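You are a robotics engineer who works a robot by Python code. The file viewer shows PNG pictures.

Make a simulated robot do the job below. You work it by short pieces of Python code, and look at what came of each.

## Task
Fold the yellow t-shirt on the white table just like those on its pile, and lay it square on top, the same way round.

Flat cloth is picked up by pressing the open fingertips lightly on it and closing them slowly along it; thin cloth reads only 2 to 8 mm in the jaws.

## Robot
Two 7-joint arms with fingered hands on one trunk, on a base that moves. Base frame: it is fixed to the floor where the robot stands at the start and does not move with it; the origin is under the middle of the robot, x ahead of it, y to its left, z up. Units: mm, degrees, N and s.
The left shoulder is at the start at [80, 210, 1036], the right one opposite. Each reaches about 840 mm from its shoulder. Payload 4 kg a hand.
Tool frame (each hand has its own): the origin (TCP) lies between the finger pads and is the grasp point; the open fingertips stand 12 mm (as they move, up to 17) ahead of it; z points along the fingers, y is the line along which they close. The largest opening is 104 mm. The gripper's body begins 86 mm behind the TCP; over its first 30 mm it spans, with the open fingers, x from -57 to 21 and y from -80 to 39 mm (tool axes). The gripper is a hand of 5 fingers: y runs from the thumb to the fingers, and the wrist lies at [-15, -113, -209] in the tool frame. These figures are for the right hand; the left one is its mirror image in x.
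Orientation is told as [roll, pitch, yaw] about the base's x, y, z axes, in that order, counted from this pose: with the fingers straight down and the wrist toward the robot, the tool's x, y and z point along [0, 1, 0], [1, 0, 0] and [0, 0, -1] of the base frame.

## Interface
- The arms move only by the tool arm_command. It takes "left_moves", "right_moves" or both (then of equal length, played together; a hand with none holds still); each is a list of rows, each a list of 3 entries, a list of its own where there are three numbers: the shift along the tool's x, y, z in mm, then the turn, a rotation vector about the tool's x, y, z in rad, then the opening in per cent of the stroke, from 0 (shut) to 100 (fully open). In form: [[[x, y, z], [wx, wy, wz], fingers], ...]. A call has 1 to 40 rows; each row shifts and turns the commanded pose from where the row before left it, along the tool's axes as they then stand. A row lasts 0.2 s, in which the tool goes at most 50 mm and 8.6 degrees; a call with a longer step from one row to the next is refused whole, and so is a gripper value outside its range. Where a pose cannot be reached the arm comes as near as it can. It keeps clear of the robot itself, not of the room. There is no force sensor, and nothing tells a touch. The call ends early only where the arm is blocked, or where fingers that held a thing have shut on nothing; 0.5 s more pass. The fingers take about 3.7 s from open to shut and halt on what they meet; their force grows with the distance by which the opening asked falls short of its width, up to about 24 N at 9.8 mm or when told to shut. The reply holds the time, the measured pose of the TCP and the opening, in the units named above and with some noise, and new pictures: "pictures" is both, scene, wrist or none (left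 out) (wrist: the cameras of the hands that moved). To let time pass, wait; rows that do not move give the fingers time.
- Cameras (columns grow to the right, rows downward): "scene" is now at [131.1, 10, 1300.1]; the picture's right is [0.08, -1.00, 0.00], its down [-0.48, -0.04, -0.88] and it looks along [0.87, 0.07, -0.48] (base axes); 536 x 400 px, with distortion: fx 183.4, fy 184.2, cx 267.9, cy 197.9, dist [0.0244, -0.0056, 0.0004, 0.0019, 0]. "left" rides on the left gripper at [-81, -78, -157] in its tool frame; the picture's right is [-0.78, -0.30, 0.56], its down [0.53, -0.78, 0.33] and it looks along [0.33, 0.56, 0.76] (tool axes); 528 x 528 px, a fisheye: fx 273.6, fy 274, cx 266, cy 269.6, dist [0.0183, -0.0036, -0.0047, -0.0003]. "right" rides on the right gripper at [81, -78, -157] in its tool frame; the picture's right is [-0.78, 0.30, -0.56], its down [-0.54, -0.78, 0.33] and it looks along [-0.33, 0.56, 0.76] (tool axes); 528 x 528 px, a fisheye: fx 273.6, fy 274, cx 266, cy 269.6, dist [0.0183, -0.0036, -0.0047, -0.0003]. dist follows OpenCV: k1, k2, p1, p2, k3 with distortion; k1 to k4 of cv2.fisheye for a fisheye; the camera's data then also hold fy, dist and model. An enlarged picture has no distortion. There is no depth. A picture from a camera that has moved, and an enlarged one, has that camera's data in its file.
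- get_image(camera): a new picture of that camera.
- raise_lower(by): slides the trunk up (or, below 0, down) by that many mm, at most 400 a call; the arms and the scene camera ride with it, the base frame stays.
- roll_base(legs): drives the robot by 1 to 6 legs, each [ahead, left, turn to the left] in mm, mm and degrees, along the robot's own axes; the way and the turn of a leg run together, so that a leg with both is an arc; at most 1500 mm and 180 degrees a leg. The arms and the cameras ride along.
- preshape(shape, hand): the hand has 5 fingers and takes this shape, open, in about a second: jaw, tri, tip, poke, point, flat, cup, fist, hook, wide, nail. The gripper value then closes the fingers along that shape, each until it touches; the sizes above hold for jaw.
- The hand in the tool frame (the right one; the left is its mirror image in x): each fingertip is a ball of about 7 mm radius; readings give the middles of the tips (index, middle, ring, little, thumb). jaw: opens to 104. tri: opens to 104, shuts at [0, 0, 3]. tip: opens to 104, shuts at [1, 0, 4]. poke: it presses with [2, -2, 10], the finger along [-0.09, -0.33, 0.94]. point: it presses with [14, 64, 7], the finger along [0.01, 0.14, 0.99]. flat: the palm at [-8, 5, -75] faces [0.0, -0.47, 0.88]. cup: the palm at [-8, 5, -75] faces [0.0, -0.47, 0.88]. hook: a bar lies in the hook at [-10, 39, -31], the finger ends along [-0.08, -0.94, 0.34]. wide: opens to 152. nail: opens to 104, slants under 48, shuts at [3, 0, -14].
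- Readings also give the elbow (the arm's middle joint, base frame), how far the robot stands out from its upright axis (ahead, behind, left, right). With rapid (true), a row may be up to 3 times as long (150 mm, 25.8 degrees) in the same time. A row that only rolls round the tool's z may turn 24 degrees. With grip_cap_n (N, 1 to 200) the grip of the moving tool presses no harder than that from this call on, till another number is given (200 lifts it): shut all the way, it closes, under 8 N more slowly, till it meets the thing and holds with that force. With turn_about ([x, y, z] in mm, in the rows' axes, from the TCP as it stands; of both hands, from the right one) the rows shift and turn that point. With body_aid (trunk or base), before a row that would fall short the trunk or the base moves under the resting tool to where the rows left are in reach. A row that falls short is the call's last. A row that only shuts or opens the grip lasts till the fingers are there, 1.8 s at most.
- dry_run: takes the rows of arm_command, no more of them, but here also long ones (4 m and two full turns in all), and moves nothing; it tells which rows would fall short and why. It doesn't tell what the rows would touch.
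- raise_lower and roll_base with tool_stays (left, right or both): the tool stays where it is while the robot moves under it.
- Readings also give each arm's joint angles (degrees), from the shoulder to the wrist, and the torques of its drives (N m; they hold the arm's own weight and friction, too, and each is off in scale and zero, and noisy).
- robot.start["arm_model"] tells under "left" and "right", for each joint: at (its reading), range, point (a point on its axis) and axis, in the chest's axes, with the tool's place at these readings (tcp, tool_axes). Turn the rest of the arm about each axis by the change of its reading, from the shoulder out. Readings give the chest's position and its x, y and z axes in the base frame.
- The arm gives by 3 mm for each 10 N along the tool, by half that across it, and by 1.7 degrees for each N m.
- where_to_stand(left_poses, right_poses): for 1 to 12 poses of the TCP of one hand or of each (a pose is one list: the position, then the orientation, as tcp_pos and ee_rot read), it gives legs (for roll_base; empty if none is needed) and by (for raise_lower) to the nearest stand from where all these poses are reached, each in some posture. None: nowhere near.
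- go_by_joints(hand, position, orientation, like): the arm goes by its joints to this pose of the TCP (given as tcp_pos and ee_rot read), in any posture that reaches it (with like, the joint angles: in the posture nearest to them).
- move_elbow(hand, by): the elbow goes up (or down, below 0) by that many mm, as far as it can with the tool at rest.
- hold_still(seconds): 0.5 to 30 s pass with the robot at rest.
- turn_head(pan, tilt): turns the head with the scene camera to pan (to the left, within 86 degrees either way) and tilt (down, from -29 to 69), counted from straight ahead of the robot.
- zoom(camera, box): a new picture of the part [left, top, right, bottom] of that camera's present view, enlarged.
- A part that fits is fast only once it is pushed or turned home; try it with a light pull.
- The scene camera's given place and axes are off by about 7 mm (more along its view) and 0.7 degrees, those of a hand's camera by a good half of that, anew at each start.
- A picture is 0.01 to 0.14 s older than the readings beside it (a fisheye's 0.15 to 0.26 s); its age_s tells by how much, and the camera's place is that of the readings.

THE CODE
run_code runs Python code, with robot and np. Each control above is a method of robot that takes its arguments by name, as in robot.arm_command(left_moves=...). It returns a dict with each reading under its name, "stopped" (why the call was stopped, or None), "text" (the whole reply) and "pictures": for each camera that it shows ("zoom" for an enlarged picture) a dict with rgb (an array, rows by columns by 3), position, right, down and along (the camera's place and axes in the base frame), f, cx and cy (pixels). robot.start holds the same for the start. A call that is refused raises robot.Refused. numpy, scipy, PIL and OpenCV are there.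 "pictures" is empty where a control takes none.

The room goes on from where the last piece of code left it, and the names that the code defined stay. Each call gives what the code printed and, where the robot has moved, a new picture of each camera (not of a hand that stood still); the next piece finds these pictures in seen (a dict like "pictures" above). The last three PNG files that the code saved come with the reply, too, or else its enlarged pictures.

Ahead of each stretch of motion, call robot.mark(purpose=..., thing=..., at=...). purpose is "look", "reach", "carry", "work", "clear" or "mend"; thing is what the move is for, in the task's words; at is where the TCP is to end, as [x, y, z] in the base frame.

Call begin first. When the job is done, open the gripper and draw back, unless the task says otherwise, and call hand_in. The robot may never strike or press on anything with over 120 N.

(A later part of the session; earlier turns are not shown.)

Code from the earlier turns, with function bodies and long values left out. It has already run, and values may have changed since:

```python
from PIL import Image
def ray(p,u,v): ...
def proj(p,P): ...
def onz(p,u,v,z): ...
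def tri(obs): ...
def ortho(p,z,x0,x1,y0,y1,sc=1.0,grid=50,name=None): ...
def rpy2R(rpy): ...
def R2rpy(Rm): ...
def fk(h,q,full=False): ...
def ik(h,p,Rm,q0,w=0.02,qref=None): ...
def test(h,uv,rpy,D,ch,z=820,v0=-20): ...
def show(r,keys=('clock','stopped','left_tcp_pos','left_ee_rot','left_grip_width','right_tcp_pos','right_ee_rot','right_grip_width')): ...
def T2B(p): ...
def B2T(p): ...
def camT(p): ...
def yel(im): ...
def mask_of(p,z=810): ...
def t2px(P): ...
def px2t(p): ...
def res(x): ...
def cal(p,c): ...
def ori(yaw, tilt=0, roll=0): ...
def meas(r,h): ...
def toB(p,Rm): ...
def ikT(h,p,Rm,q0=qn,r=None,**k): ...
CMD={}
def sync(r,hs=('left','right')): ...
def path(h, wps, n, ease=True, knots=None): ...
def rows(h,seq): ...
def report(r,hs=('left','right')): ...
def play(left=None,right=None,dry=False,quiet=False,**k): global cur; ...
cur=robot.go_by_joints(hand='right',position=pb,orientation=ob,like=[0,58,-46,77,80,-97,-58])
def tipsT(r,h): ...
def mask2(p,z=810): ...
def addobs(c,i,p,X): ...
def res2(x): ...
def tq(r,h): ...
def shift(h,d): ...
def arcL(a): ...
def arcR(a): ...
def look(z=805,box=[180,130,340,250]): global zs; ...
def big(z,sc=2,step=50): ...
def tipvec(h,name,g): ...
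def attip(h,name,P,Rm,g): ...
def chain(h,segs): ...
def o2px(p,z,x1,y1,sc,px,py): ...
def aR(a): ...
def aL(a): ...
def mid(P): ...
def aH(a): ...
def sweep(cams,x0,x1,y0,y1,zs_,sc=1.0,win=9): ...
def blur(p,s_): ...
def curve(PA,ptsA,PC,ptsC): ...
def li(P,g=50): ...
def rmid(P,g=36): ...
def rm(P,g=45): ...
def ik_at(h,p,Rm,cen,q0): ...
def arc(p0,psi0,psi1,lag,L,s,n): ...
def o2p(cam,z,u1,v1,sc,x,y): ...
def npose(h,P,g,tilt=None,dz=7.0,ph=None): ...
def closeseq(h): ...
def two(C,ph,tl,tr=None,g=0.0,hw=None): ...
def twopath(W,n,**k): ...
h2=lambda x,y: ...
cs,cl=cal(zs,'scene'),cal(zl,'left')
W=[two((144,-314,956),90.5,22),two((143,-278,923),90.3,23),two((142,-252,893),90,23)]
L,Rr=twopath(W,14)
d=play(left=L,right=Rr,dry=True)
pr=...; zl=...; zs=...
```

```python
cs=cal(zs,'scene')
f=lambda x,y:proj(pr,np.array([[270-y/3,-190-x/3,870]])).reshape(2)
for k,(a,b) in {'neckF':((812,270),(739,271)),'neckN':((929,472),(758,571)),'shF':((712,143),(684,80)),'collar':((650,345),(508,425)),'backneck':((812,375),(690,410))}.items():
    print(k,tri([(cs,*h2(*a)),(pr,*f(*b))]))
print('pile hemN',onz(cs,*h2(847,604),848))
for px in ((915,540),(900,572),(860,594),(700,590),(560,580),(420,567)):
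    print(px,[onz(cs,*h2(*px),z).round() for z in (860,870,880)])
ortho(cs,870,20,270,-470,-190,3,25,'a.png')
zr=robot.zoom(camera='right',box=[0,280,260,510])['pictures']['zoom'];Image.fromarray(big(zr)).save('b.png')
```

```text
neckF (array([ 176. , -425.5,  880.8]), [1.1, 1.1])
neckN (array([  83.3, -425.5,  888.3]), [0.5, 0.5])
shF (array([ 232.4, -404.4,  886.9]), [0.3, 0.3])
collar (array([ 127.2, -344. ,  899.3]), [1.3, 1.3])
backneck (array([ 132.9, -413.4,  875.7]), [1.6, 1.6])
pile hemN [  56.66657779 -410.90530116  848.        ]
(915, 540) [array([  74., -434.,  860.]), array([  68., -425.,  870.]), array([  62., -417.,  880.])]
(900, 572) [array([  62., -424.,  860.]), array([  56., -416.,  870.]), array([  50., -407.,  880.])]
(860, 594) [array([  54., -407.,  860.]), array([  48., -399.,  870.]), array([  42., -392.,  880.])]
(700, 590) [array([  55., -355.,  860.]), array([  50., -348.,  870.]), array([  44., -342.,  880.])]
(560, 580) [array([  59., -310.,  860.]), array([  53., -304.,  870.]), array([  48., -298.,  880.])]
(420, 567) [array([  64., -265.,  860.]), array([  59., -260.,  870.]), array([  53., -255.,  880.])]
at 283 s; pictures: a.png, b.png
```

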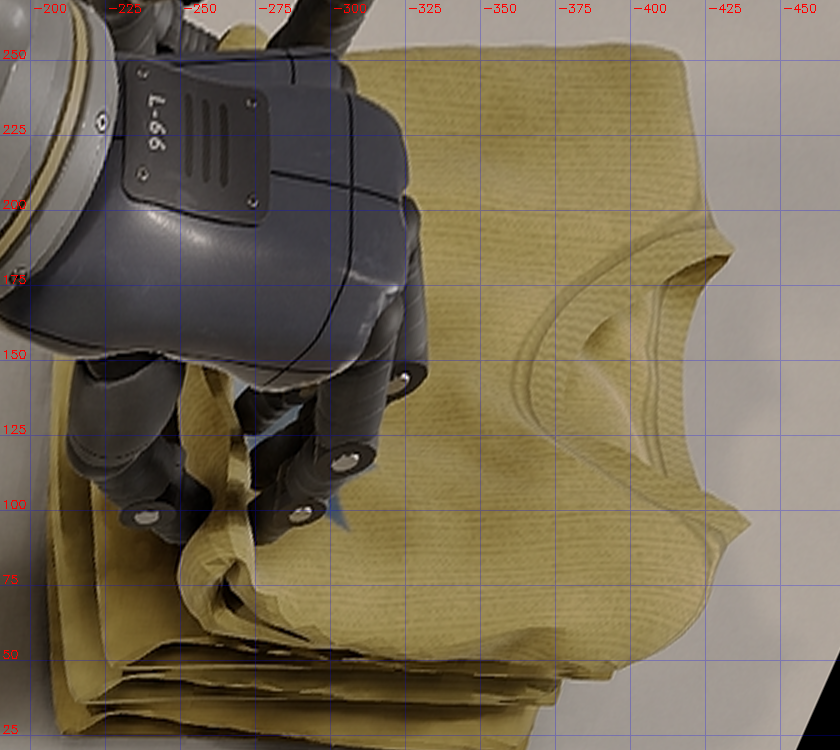

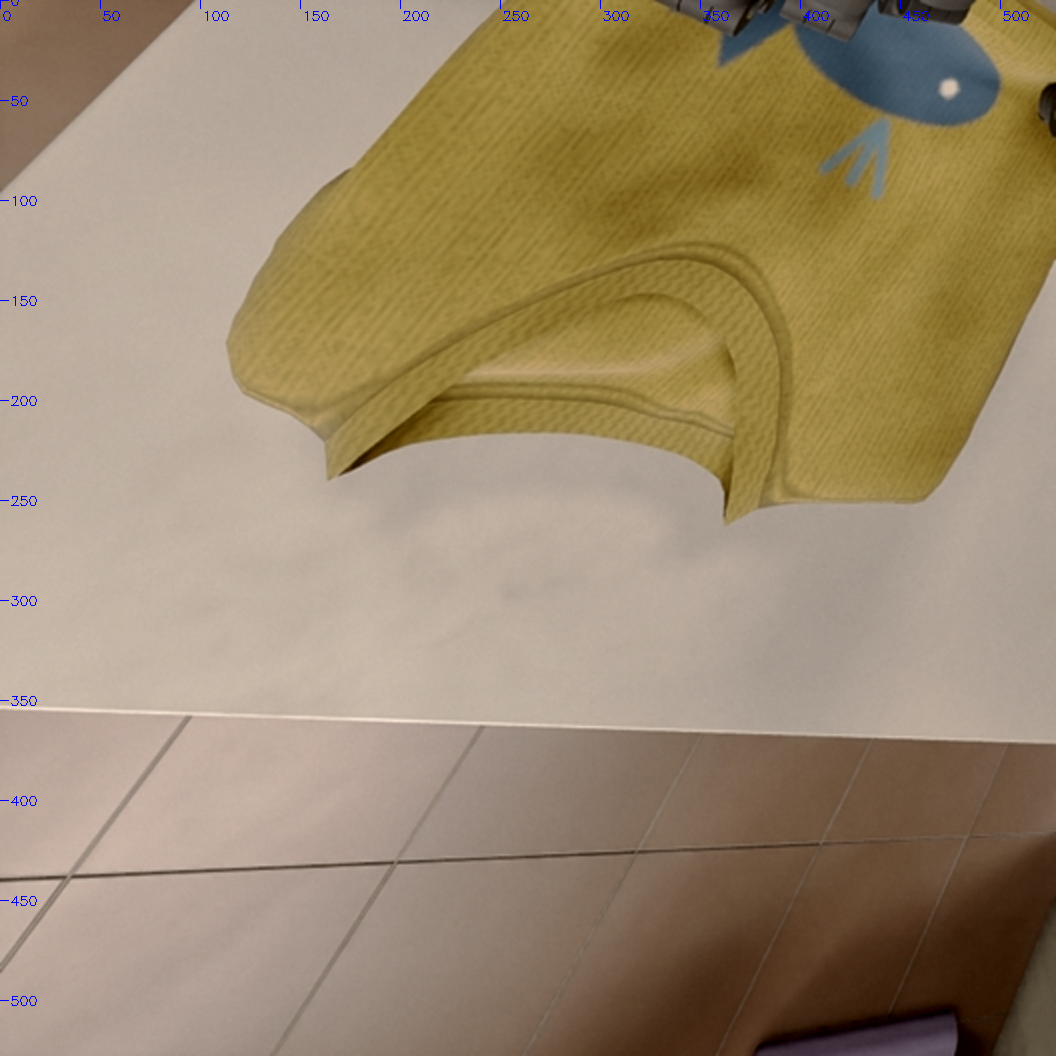

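```python
W=[two((141,-248,880),90,20)]
L,Rr=twopath(W,5)
half=7.5+52*.08
PI={'left':L[-1][0]+L[-1][1]@np.array([0,half,3.5]),'right':Rr[-1][0]+Rr[-1][1]@np.array([0,-half,3.5])};print(PI)
for h,S in(('left',L),('right',Rr)):
    S.append((S[-1][0],S[-1][1],8.0))
    for g in np.linspace(8,48,10)[1:]:
        S.append(npose(h,PI[h],g,dz=8,ph=90))
d=play(left=L,right=Rr,dry=True)
if 'every row is in reach' in d['text']:
    robot.mark(purpose='carry',thing='folded yellow t-shirt',at=toB(Rr[4][0],Rr[4][1])[0])
    r=play(left=L,right=Rr)
    for h in ('left','right'): print(h,tipsT(r,h).round())
    zs=robot.zoom(camera='scene',box=[305,145,415,230])['pictures']['zoom'];Image.fromarray(big(zs)).save('a.png')
    zl=robot.zoom(camera='left',box=[180,170,400,420])['pictures']['zoom'];Image.fromarray(big(zl)).save('b.png')
```

```text
{'left': array([  85.42122707, -260.15388646,  880.6990307 ]), 'right': array([ 196.57877293, -260.15388646,  880.6990307 ])}
left_moves max step 3.6 3.4
right_moves max step 3.6 3.4
every row is in reach
left fingertips at the last pose, as now bent (base frame): [[817.0, -56.0, 880.0], [834.0, -54.0, 880.0], [849.0, -46.0, 881.0], [864.0, -43.0, 894.0], [818.0, -34.0, 879.0]]
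right fingertips at the last pose, as now bent (base frame): [[922.0, -11.0, 876.0], [938.0, -7.0, 876.0], [956.0, -8.0, 879.0], [970.0, -1.0, 893.0], [932.0, -30.0, 880.0]]
t 288.1 stopped None
left T [  84.7 -227.7  881.1] dev [-0.7 -0.1  0.9] rot dev [-0.  -0.2  0.1] w 48.7
right T [ 197.6 -228.3  881.1] dev [ 1.  -0.8  0.9] rot dev [0.1 0.5 0.3] w 49.1
left [[  79. -260.  881.]
 [  96. -260.  881.]
 [ 112. -260.  885.]
 [ 128. -260.  897.]
 [  86. -196.  874.]]
right [[ 191. -197.  873.]
 [ 208. -197.  873.]
 [ 225. -197.  877.]
 [ 239. -193.  888.]
 [ 198. -260.  882.]]
at 288 s; pictures: scene, right, left, a.png, b.png
```

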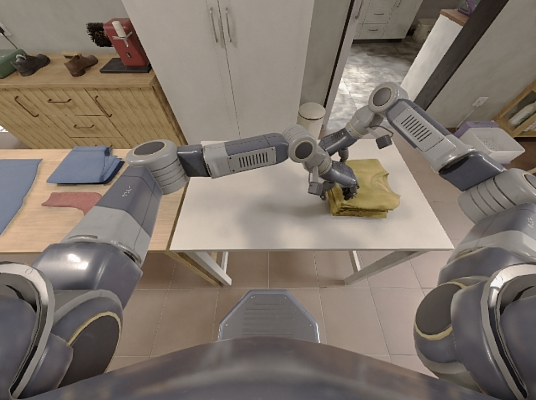

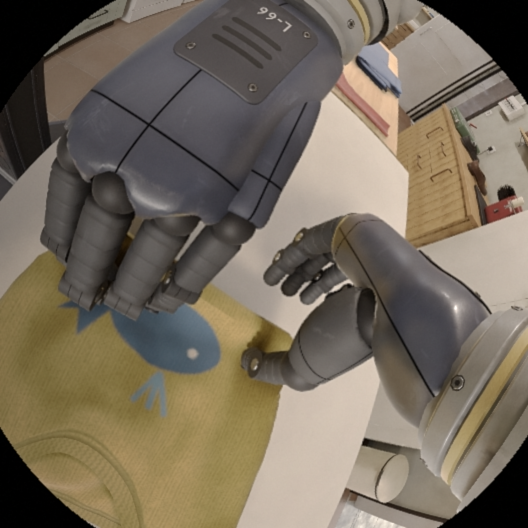

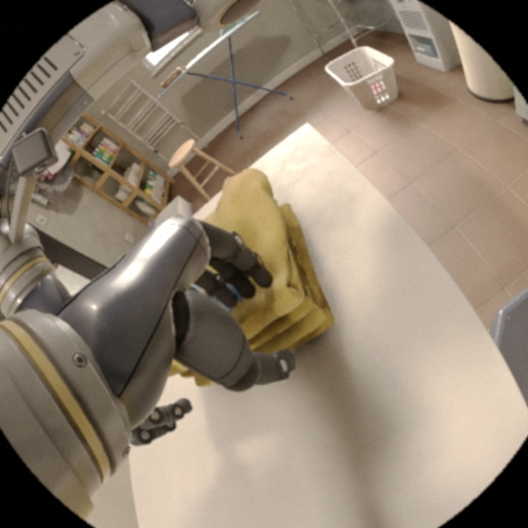

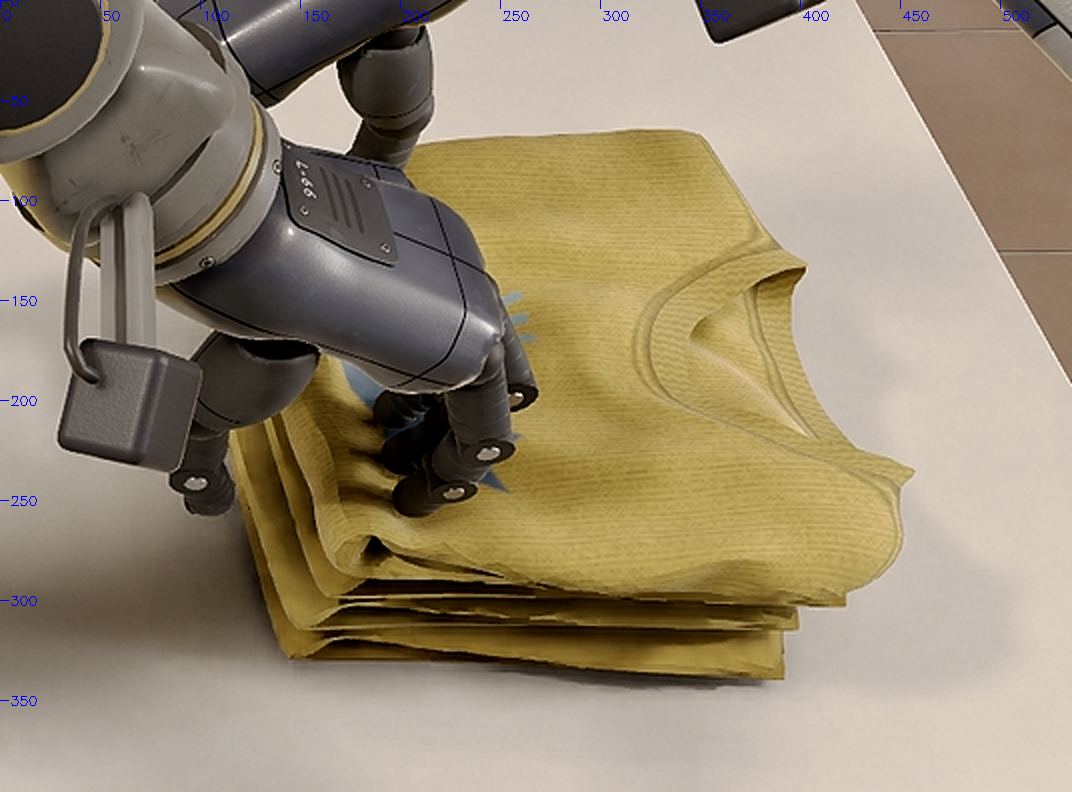

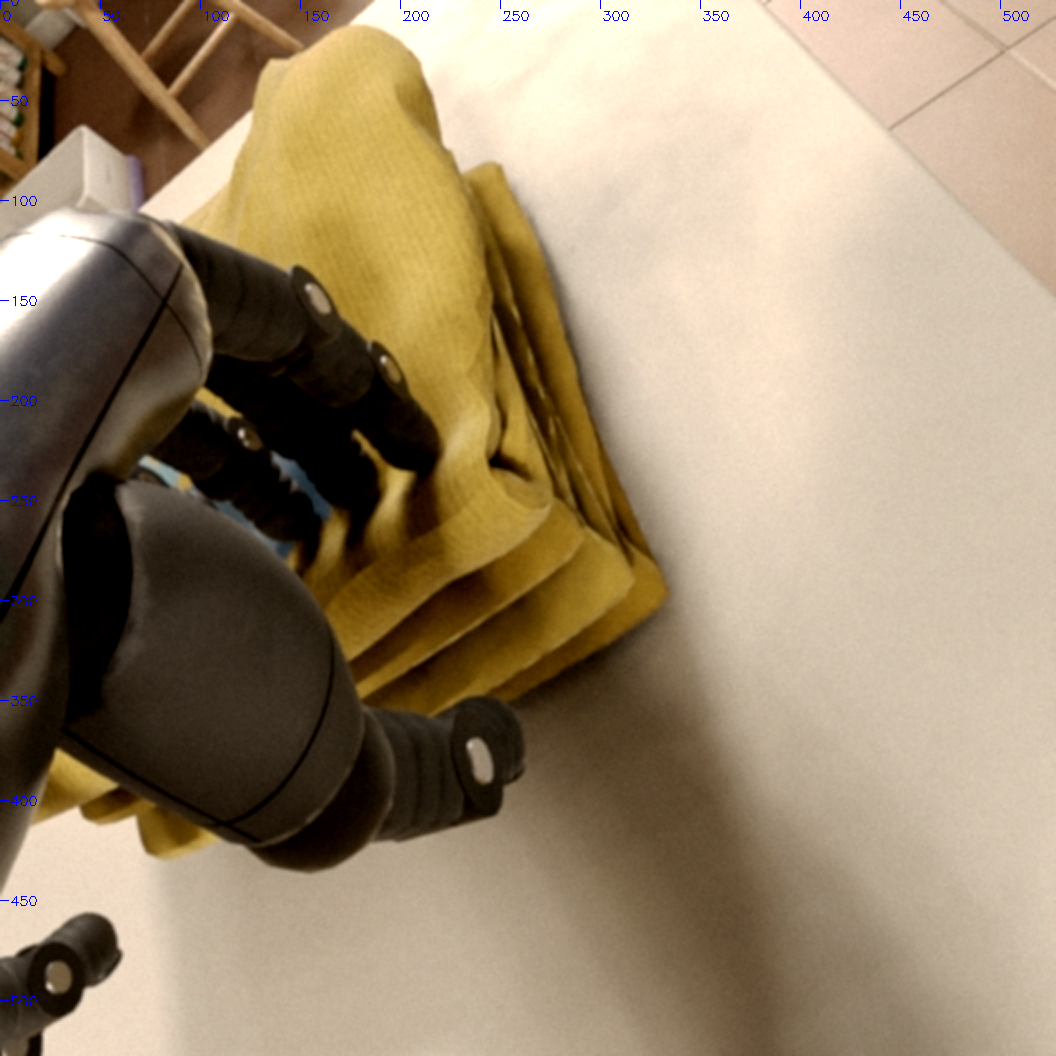

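```python
pl0,pr0=CMD['left'][0],CMD['right'][0]
L=path('left',[(pl0+[0,0,25],None,None),(pl0+[-8,30,60],None,None),((50,-110,950),ori(-85,15),48)],16,knots=[0,.25,.5,1])
Rr=path('right',[(pr0+[0,0,25],None,None),(pr0+[0,-25,85],None,None),((190,-380,985),ori(85,12),None),((170,-500,950),ori(80,30),48)],16,knots=[0,.16,.36,.68,1])
d=play(left=L,right=Rr,dry=True)
qr=np.array(cur['right_joint angles']);print(qr)
for i in (5,10,15):
    b=ikT('right',Rr[i][0],Rr[i][1],qr);qr=b[0];print(*b)
```

```text
left_moves max step 18.0 1.5
right_moves max step 38.5 5.1
right hand would fall short: row 14, 15, 16 (row 14: joint 6 at its end (1 is at the shoulder); short by 22.0 mm and 3.0 degrees; no clear posture reaches the last pose from here; it does with the base 71.0 mm ahead and -71.0 to the left; it does with the tool turned by [1.0, -26.0, -15.0] degrees about the base axes; with body_aid the robot looks for a place from which the rows are in reach)
left fingertips at the last pose, as now bent (base frame): [[763.0, 31.0, 955.0], [779.0, 37.0, 955.0], [795.0, 43.0, 959.0], [809.0, 48.0, 972.0], [751.0, 93.0, 940.0]]
right fingertips at the last pose, as now bent (base frame): [[958.0, -260.0, 963.0], [975.0, -259.0, 962.0], [992.0, -260.0, 966.0], [1008.0, -264.0, 977.0], [967.0, -316.0, 931.0]]
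[ 42.5  77.7 -78.   66.5 101.8 -85.  -68.4]
[ 44.  86. -73.  65. 107. -92. -66.] 0.0 0.0 [ -55. -452. 1108.] [ 212. -335. 1183.]
[  53.   83.  -63.   36.  118. -108.  -91.] 0.0 0.0 [ -96. -481. 1093.] [ 185. -568. 1155.]
[  54.   86. -106.   10.  164. -115. -112.] 19.3 3.4 [ -98. -485. 1121.] [ 127. -681. 1081.]
at 288 s; pictures: scene
```

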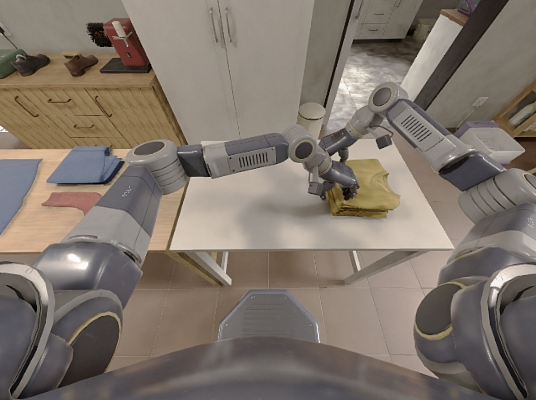

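```python
L=path('left',[(pl0+[0,0,25],None,None),(pl0+[-8,30,60],None,None),((50,-110,950),ori(-85,15),48)],20,knots=[0,.2,.4,1])
Rr=path('right',[(pr0+[0,0,25],None,None),(pr0+[0,-25,85],None,None),((170,-400,990),ori(65,12),None),((80,-520,915),ori(35,48),48)],20,knots=[0,.13,.28,.6,1])
d=play(left=L,right=Rr,dry=True)
qr=np.array(cur['right_joint angles']);print(qr)
for i in (5,10,15,19):
    b=ikT('right',Rr[i][0],Rr[i][1],qr);qr=b[0];print(Rr[i][0].round(),*b)
```

```text
left_moves max step 16.9 1.0
right_moves max step 36.8 7.3
every row is in reach
left fingertips at the last pose, as now bent (base frame): [[763.0, 32.0, 955.0], [779.0, 37.0, 955.0], [795.0, 43.0, 959.0], [809.0, 48.0, 972.0], [751.0, 93.0, 940.0]]
right fingertips at the last pose, as now bent (base frame): [[894.0, -307.0, 937.0], [907.0, -319.0, 937.0], [917.0, -332.0, 939.0], [924.0, -348.0, 949.0], [869.0, -344.0, 890.0]]
[ 42.5  77.7 -78.   66.5 101.8 -85.  -68.4]
[ 197. -244.  956.] [ 43.  85. -73.  66. 106. -92. -66.] 0.0 0.0 [ -55. -451. 1105.] [ 212. -331. 1177.]
[ 174. -386.  990.] [ 65.  80. -63.  63. 113. -92. -67.] 0.0 0.0 [-151. -506. 1074.] [ 130. -528. 1176.]
[ 119. -486.  955.] [ 87.  59. -55.  66. 118. -86. -76.] 0.0 0.0 [-263. -485.  974.] [ -24. -646. 1060.]
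[  80. -520.  915.] [ 96.  48. -52.  63. 120. -87. -84.] 0.0 0.0 [-297. -442.  925.] [-101. -665.  971.]
at 288 s; pictures: scene
```

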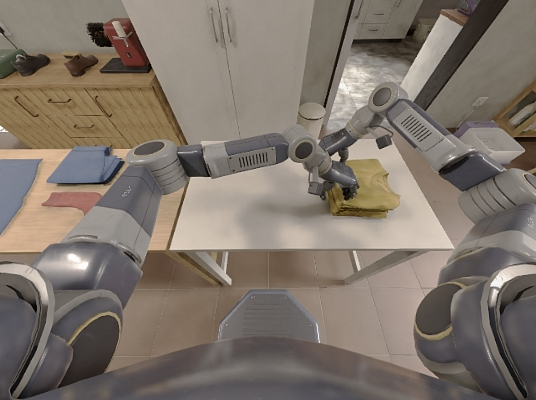

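```python
robot.mark(purpose='clear',thing='folded yellow t-shirt on the pile',at=toB(Rr[-1][0],Rr[-1][1])[0])
r=play(left=L,right=Rr)
zs=robot.zoom(camera='scene',box=[315,150,410,225])['pictures']['zoom'];Image.fromarray(big(zs)).save('a.png')
pr=cal(robot.get_image(camera='right')['pictures']['right'],'right');pl=cal(robot.get_image(camera='left')['pictures']['left'],'left')
corn=np.array([[u,v,z] for u in(40,240) for v in(-440,-210) for z in (800,900)])
def box_for(cam,P,m=5):
    uv=proj(cam,P).reshape(-1,2);a=uv.min(0)-m;b=uv.max(0)+m
    return [int(max(a[0],0)),int(max(a[1],0)),int(min(b[0],527)),int(min(b[1],527))]
zr=robot.zoom(camera='right',box=box_for(pr,corn))['pictures']['zoom'];Image.fromarray(big(zr)).save('b.png')
zl=robot.zoom(camera='left',box=box_for(pl,corn))['pictures']['zoom'];Image.fromarray(big(zl)).save('c.png')
```

```text
t 292.7 stopped None
left T [  49.5 -109.9  951.7] dev [-0.5  0.1  1.7] rot dev [0.2 0.  0. ] w 48.9
right T [  82.  -520.8  915.3] dev [ 2.  -0.8  0.3] rot dev [ 0.   0.5 -0. ] w 49.1
at 293 s; pictures: scene, right, left, a.png, b.png, c.png
```

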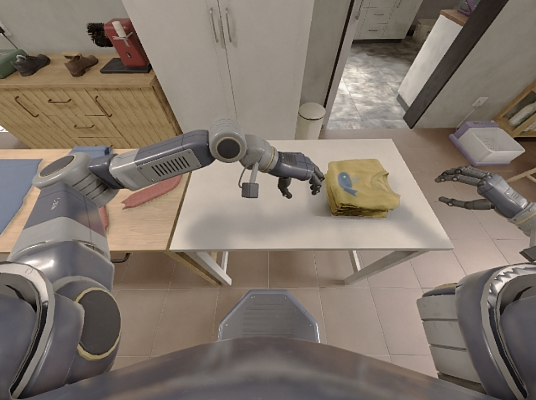

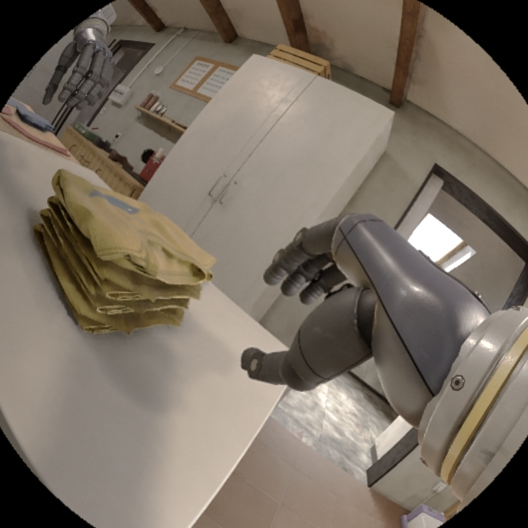

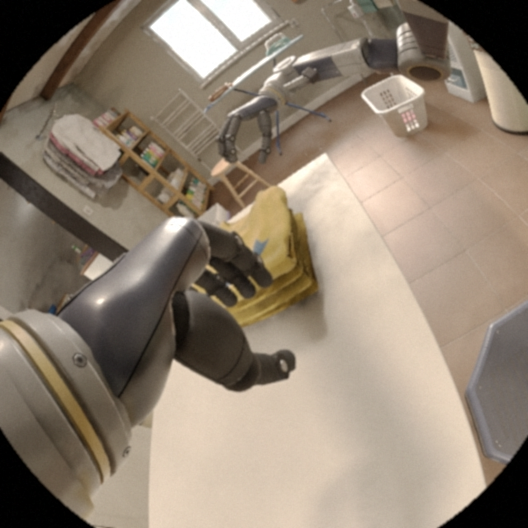

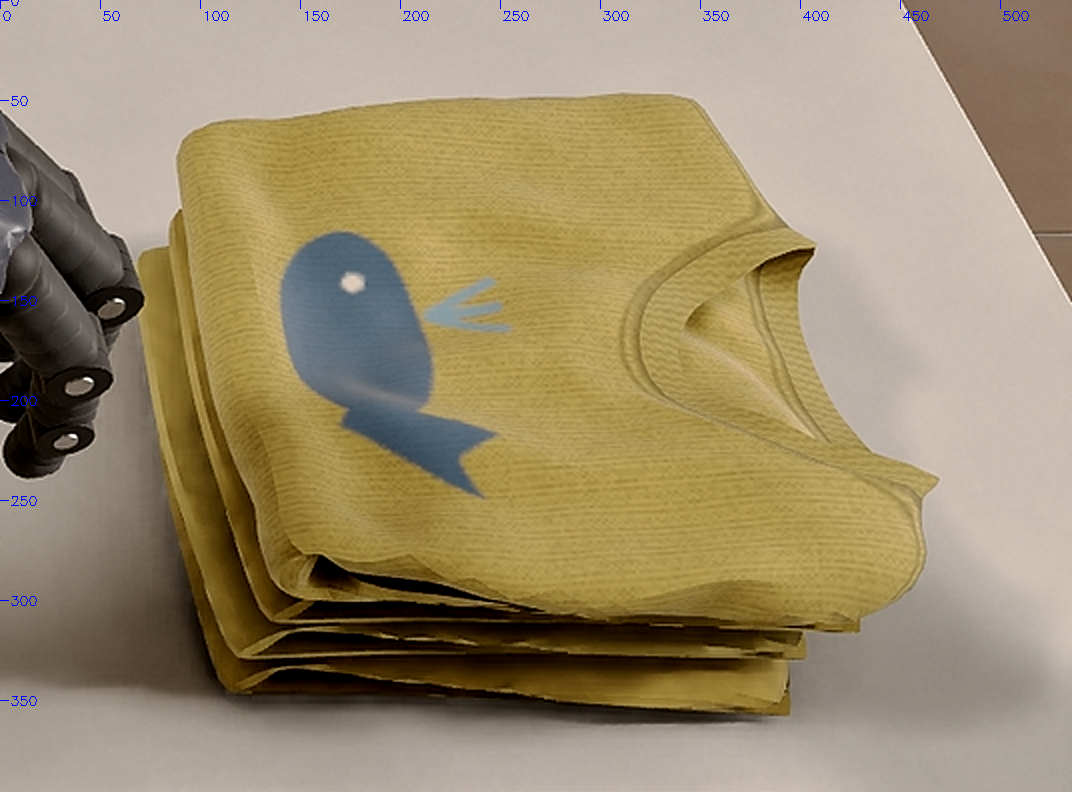

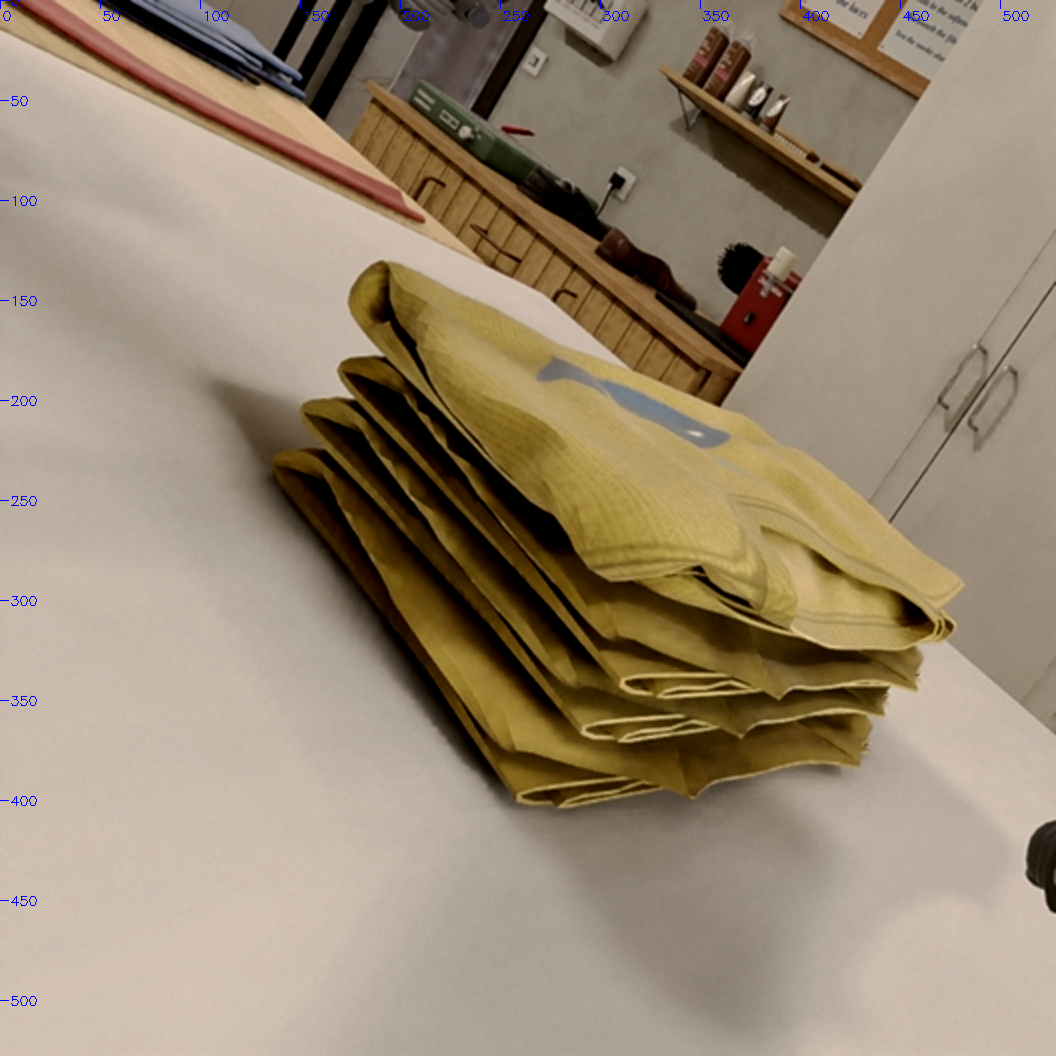

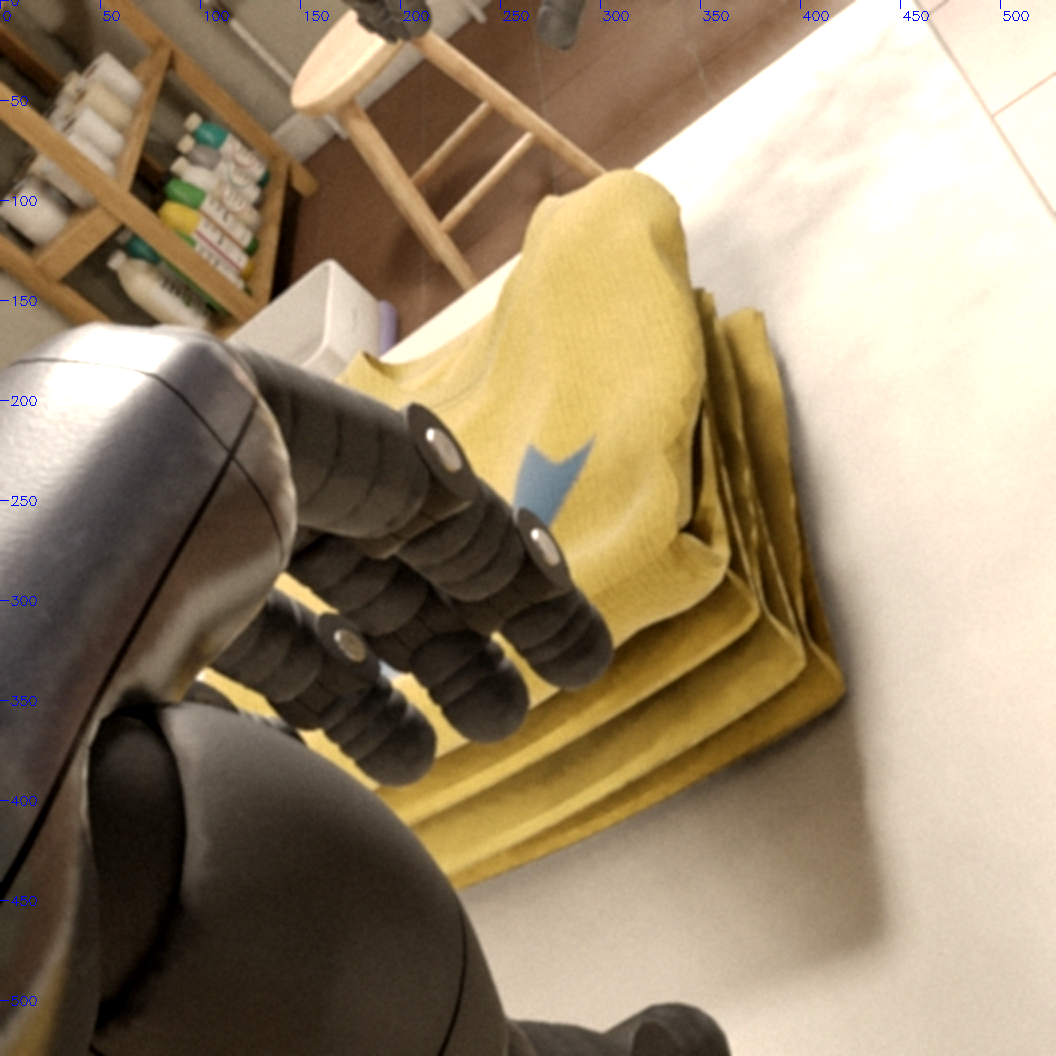

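```python
cs,cr,cl=cal(zs,'scene'),cal(zr,'right'),cal(zl,'left')
print('eye',tri([(cs,*h2(352,283)),(cr,*h2(692,434))]))
print('tail',tri([(cs,*h2(486,498)),(cr,*h2(537,379)),(cl,*h2(597,436))]))
print('tail2',tri([(cs,*h2(498,434)),(cl,*h2(528,442))]))
print('neckF',tri([(cs,*h2(815,245)),(cr,*h2(953,622)),(cl,*h2(360,352))]))
print('neckN',tri([(cs,*h2(939,479)),(cr,*h2(785,624)),(cl,*h2(548,197))]))
print('shF',tri([(cs,*h2(693,99)),(cr,*h2(963,585))]))
print('noseN top',tri([(cs,*h2(303,551)),(cr,*h2(385,263)),(cl,*h2(680,533))]))
print('noseN low',tri([(cs,*h2(283,595)),(cr,*h2(351,303)),(cl,*h2(725,570))]))
print('collar inner',tri([(cs,*h2(685,327)),(cr,*h2(760,527))]))
print('shN',tri([(cs,*h2(890,602)),(cr,*h2(600,575))]))
print('pile hemN',tri([(cs,*h2(859,631)),(cr,*h2(622,686))]))
z2=robot.zoom(camera='right',box=[85,235,175,315])['pictures']['zoom'];Image.fromarray(big(z2)).save('a.png')
z3=robot.zoom(camera='right',box=[140,235,225,310])['pictures']['zoom'];Image.fromarray(big(z3)).save('b.png')
ortho(cs,885,20,270,-470,-190,3,25,'c.png')
```

```text
eye (array([ 163.4, -273.6,  879. ]), [0.7, 0.7])
tail (array([  80.6, -291.6,  882.6]), [0.7, 0.3, 0.8])
tail2 (array([  99.9, -299. ,  887.6]), [0.0, 0.0])
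neckF (array([ 178.9, -424. ,  882.2]), [2.1, 4.7, 2.8])
neckN (array([  85.8, -425.3,  881. ]), [2.0, 3.7, 1.8])
shF (array([ 231. , -396.5,  891.2]), [0.5, 0.5])
noseN top (array([  60.3, -234.3,  885.5]), [0.7, 0.2, 0.5])
noseN low (array([  57.9, -233.8,  867.8]), [0.6, 0.0, 0.6])
collar inner (array([ 133.9, -362.4,  884.2]), [7.2, 7.2])
shN (array([  46.3, -399.3,  874.1]), [3.9, 3.9])
pile hemN (array([  56.7, -411.7,  845.6]), [0.5, 0.5])
at 293 s; pictures: a.png, b.png, c.png
```

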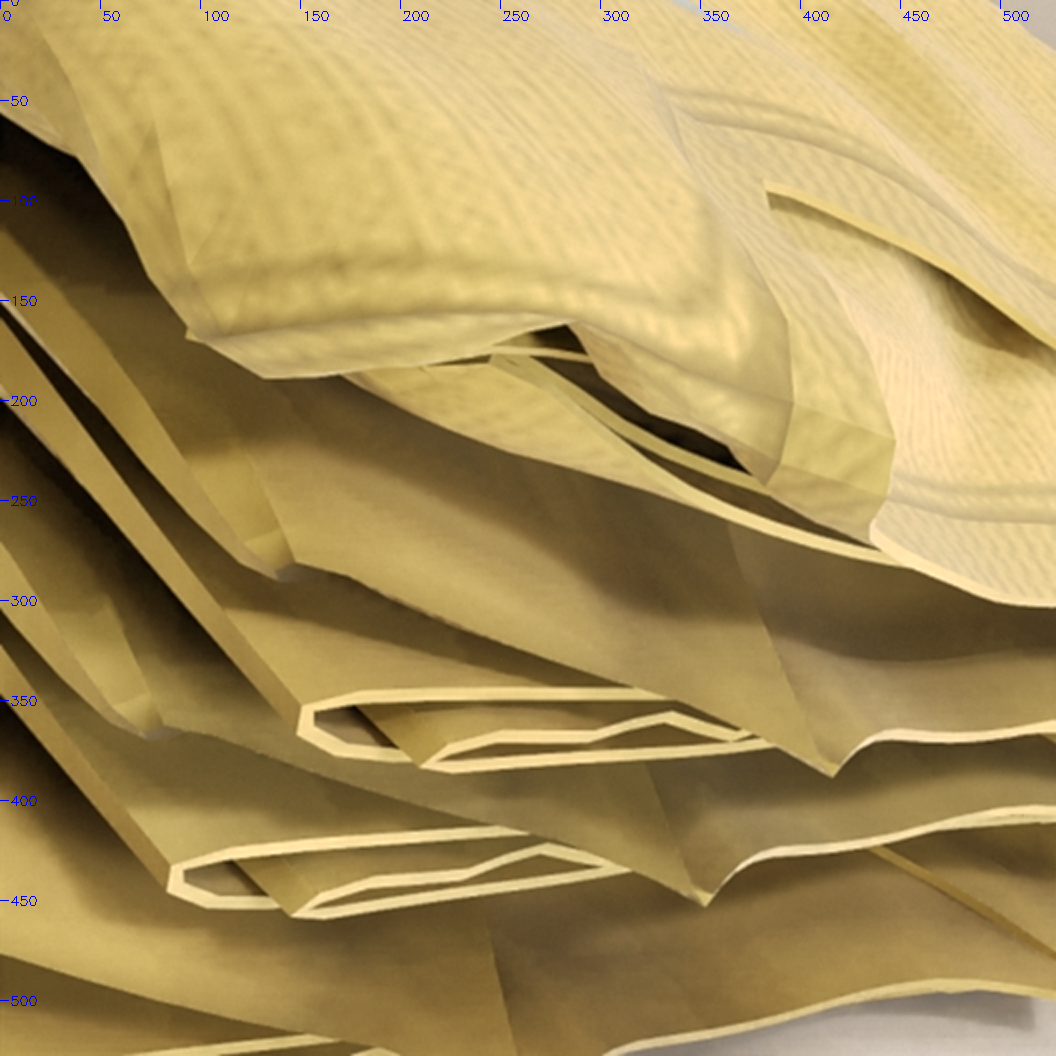

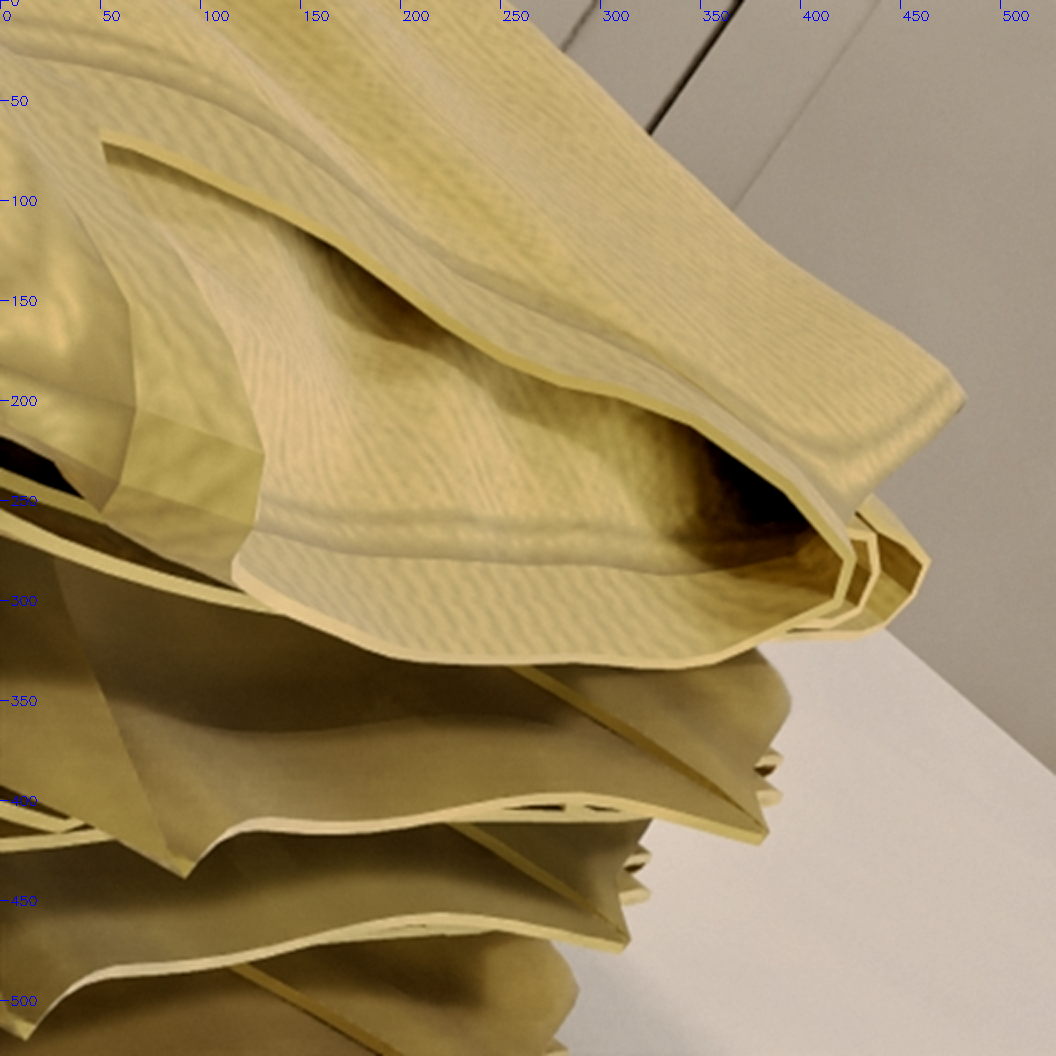

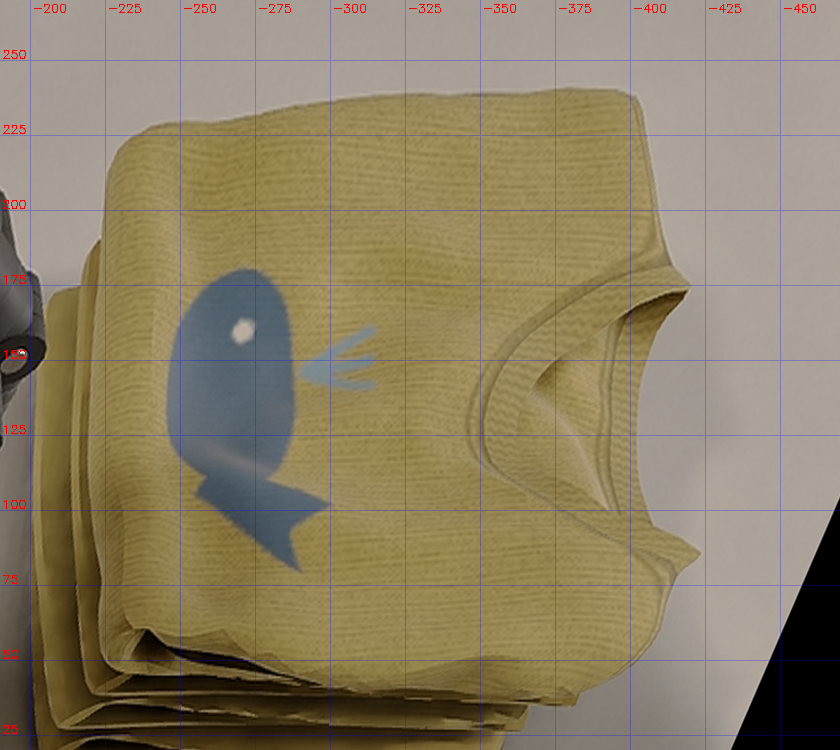

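```python
z4=robot.zoom(camera='right',box=[85,175,215,290])['pictures']['zoom'];Image.fromarray(big(z4)).save('a.png')
c4=cal(z4,'right')
a=ortho(c4,885,20,270,-470,-190,3,25);b=ortho(cs,885,20,270,-470,-190,3,25)
Image.fromarray(a).save('b.png')
```

```text
at 293 s; pictures: a.png, b.png
```

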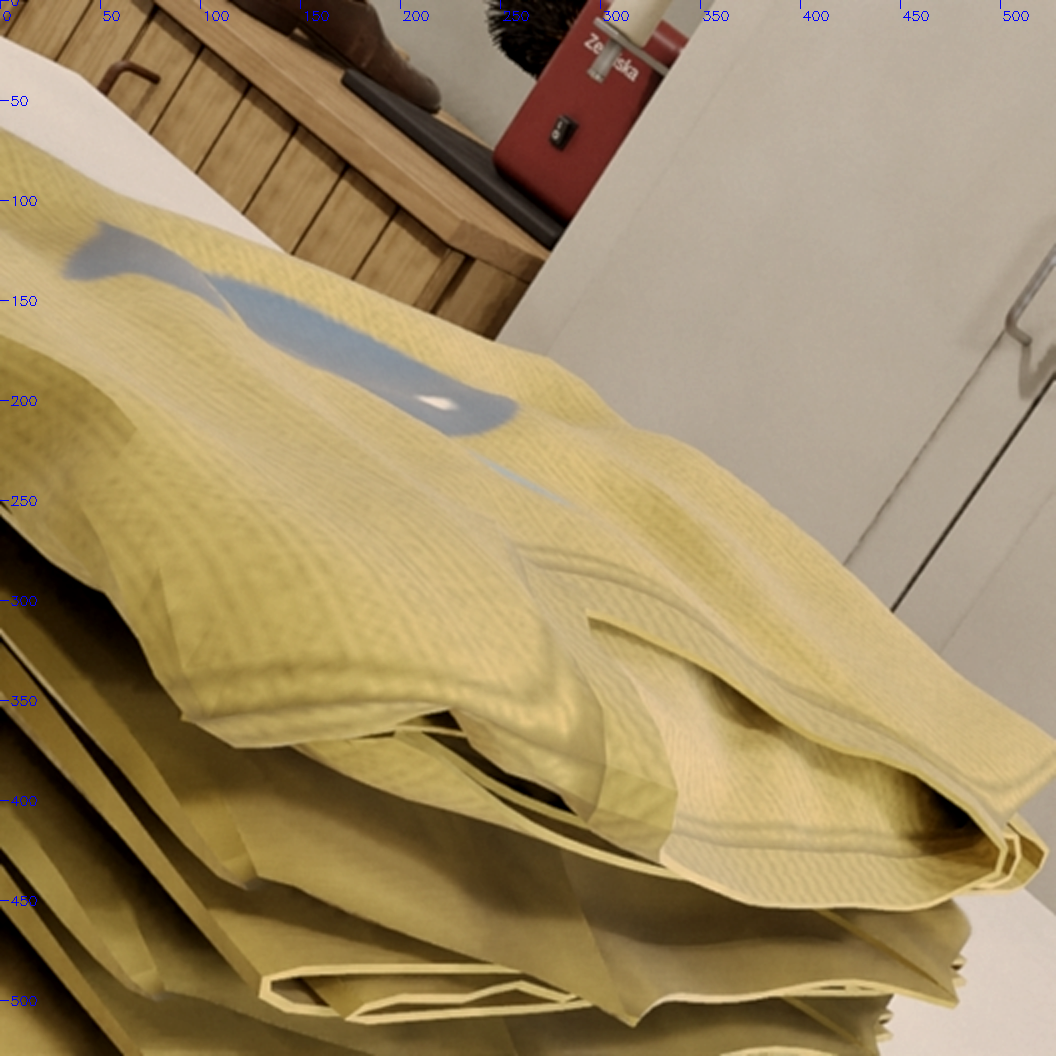

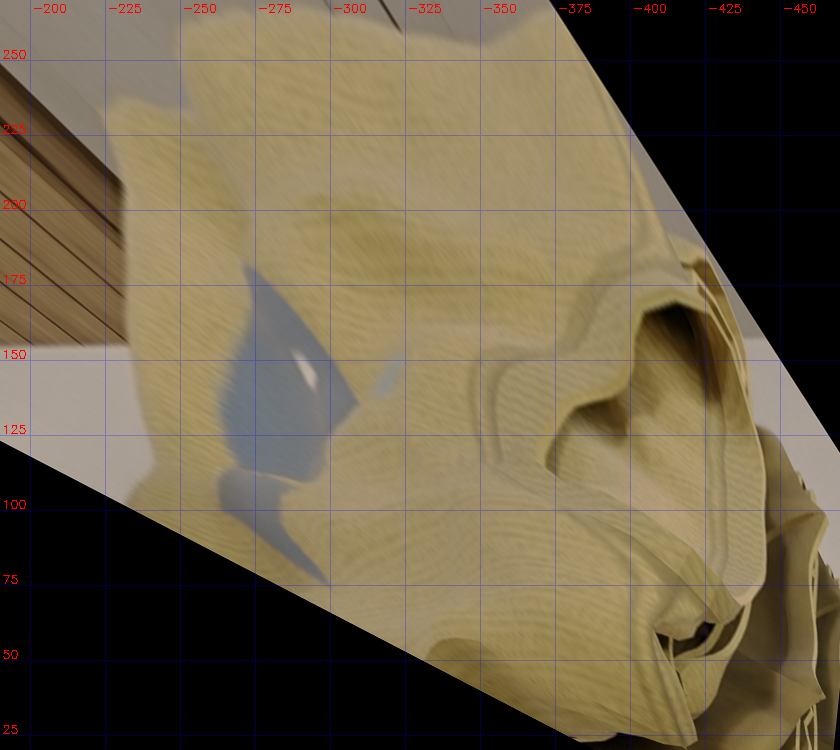

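```python
L=path('left',[((-10,60,1000),ori(-55,20),100)],14)
Rr=path('right',[((10,-510,1000),ori(22,35),100)],14)
d=play(left=L,right=Rr,dry=True)
if 'every row is in reach' in d['text']:
    robot.mark(purpose='clear',thing='pile of yellow t-shirts',at=toB(L[-1][0],L[-1][1])[0])
    r=play(left=L,right=Rr)
    zs=robot.zoom(camera='scene',box=[315,150,410,225])['pictures']['zoom'];Image.fromarray(big(zs)).save('a.png')
    ortho(cal(zs,'scene'),885,20,270,-470,-190,3,25,'b.png')
```

```text
left_moves max step 17.6 2.9
right_moves max step 10.4 1.7
every row is in reach
left fingertips at the last pose, as now bent (base frame): [[682.0, 191.0, 1008.0], [693.0, 203.0, 1008.0], [704.0, 217.0, 1011.0], [713.0, 229.0, 1024.0], [641.0, 237.0, 987.0]]
right fingertips at the last pose, as now bent (base frame): [[833.0, -314.0, 1016.0], [842.0, -328.0, 1016.0], [850.0, -344.0, 1019.0], [855.0, -359.0, 1030.0], [792.0, -350.0, 981.0]]
t 296.6 stopped None
left T [ -10.6   60.  1001.2] dev [-0.6 -0.   1.2] rot dev [ 0.2 -0.1 -0.2] w 101.6
right T [  12.9 -510.9 1001.3] dev [ 2.9 -0.9  1.3] rot dev [0.  0.3 0.2] w 100.8
at 297 s; pictures: scene, right, left, a.png, b.png
```

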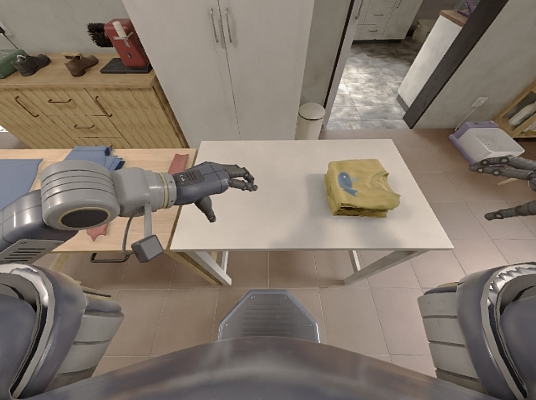

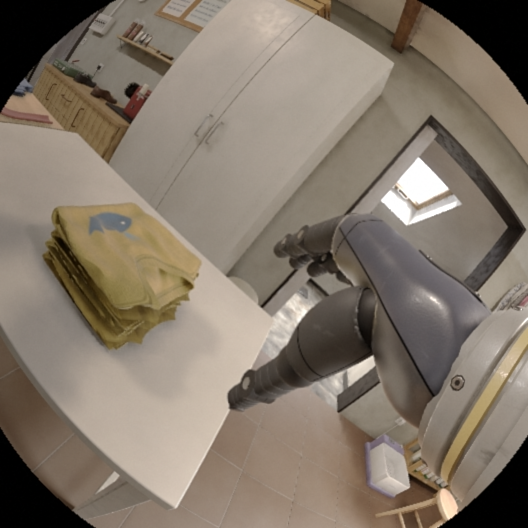

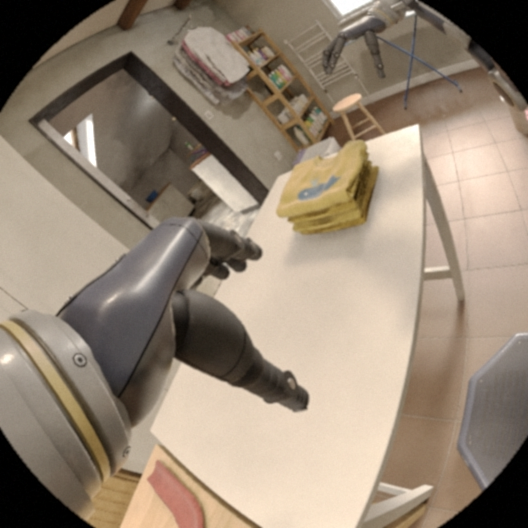

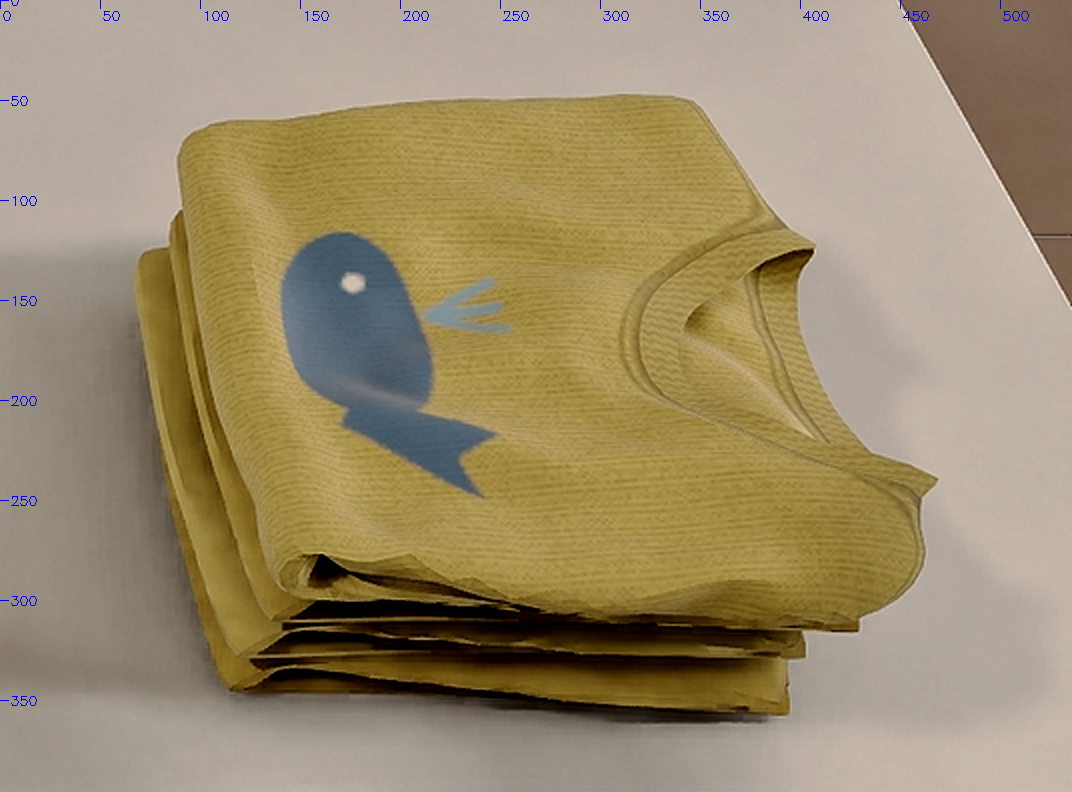

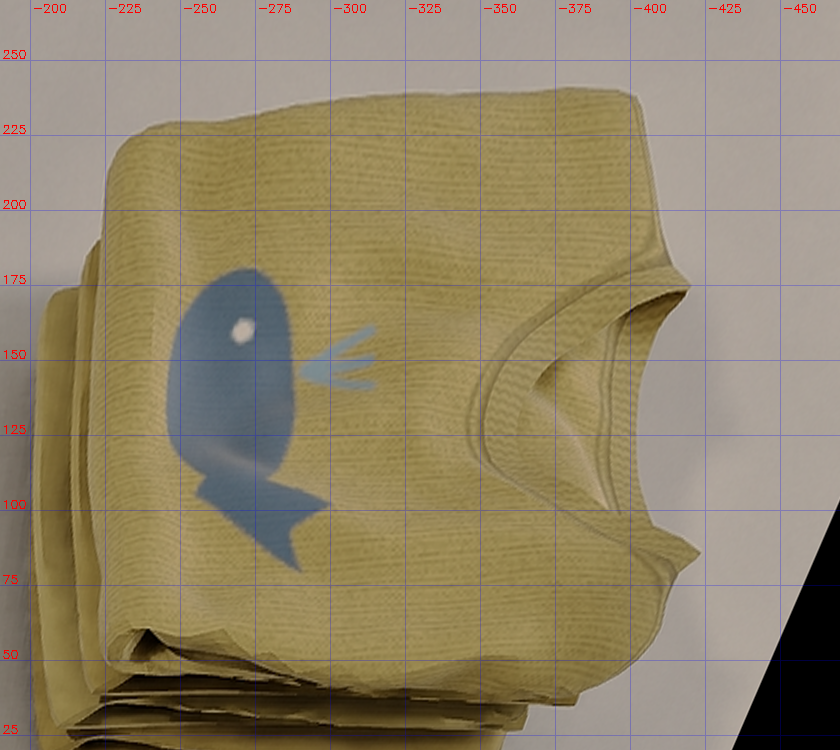

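Request:
hand_in()

```text
Handed in.
```

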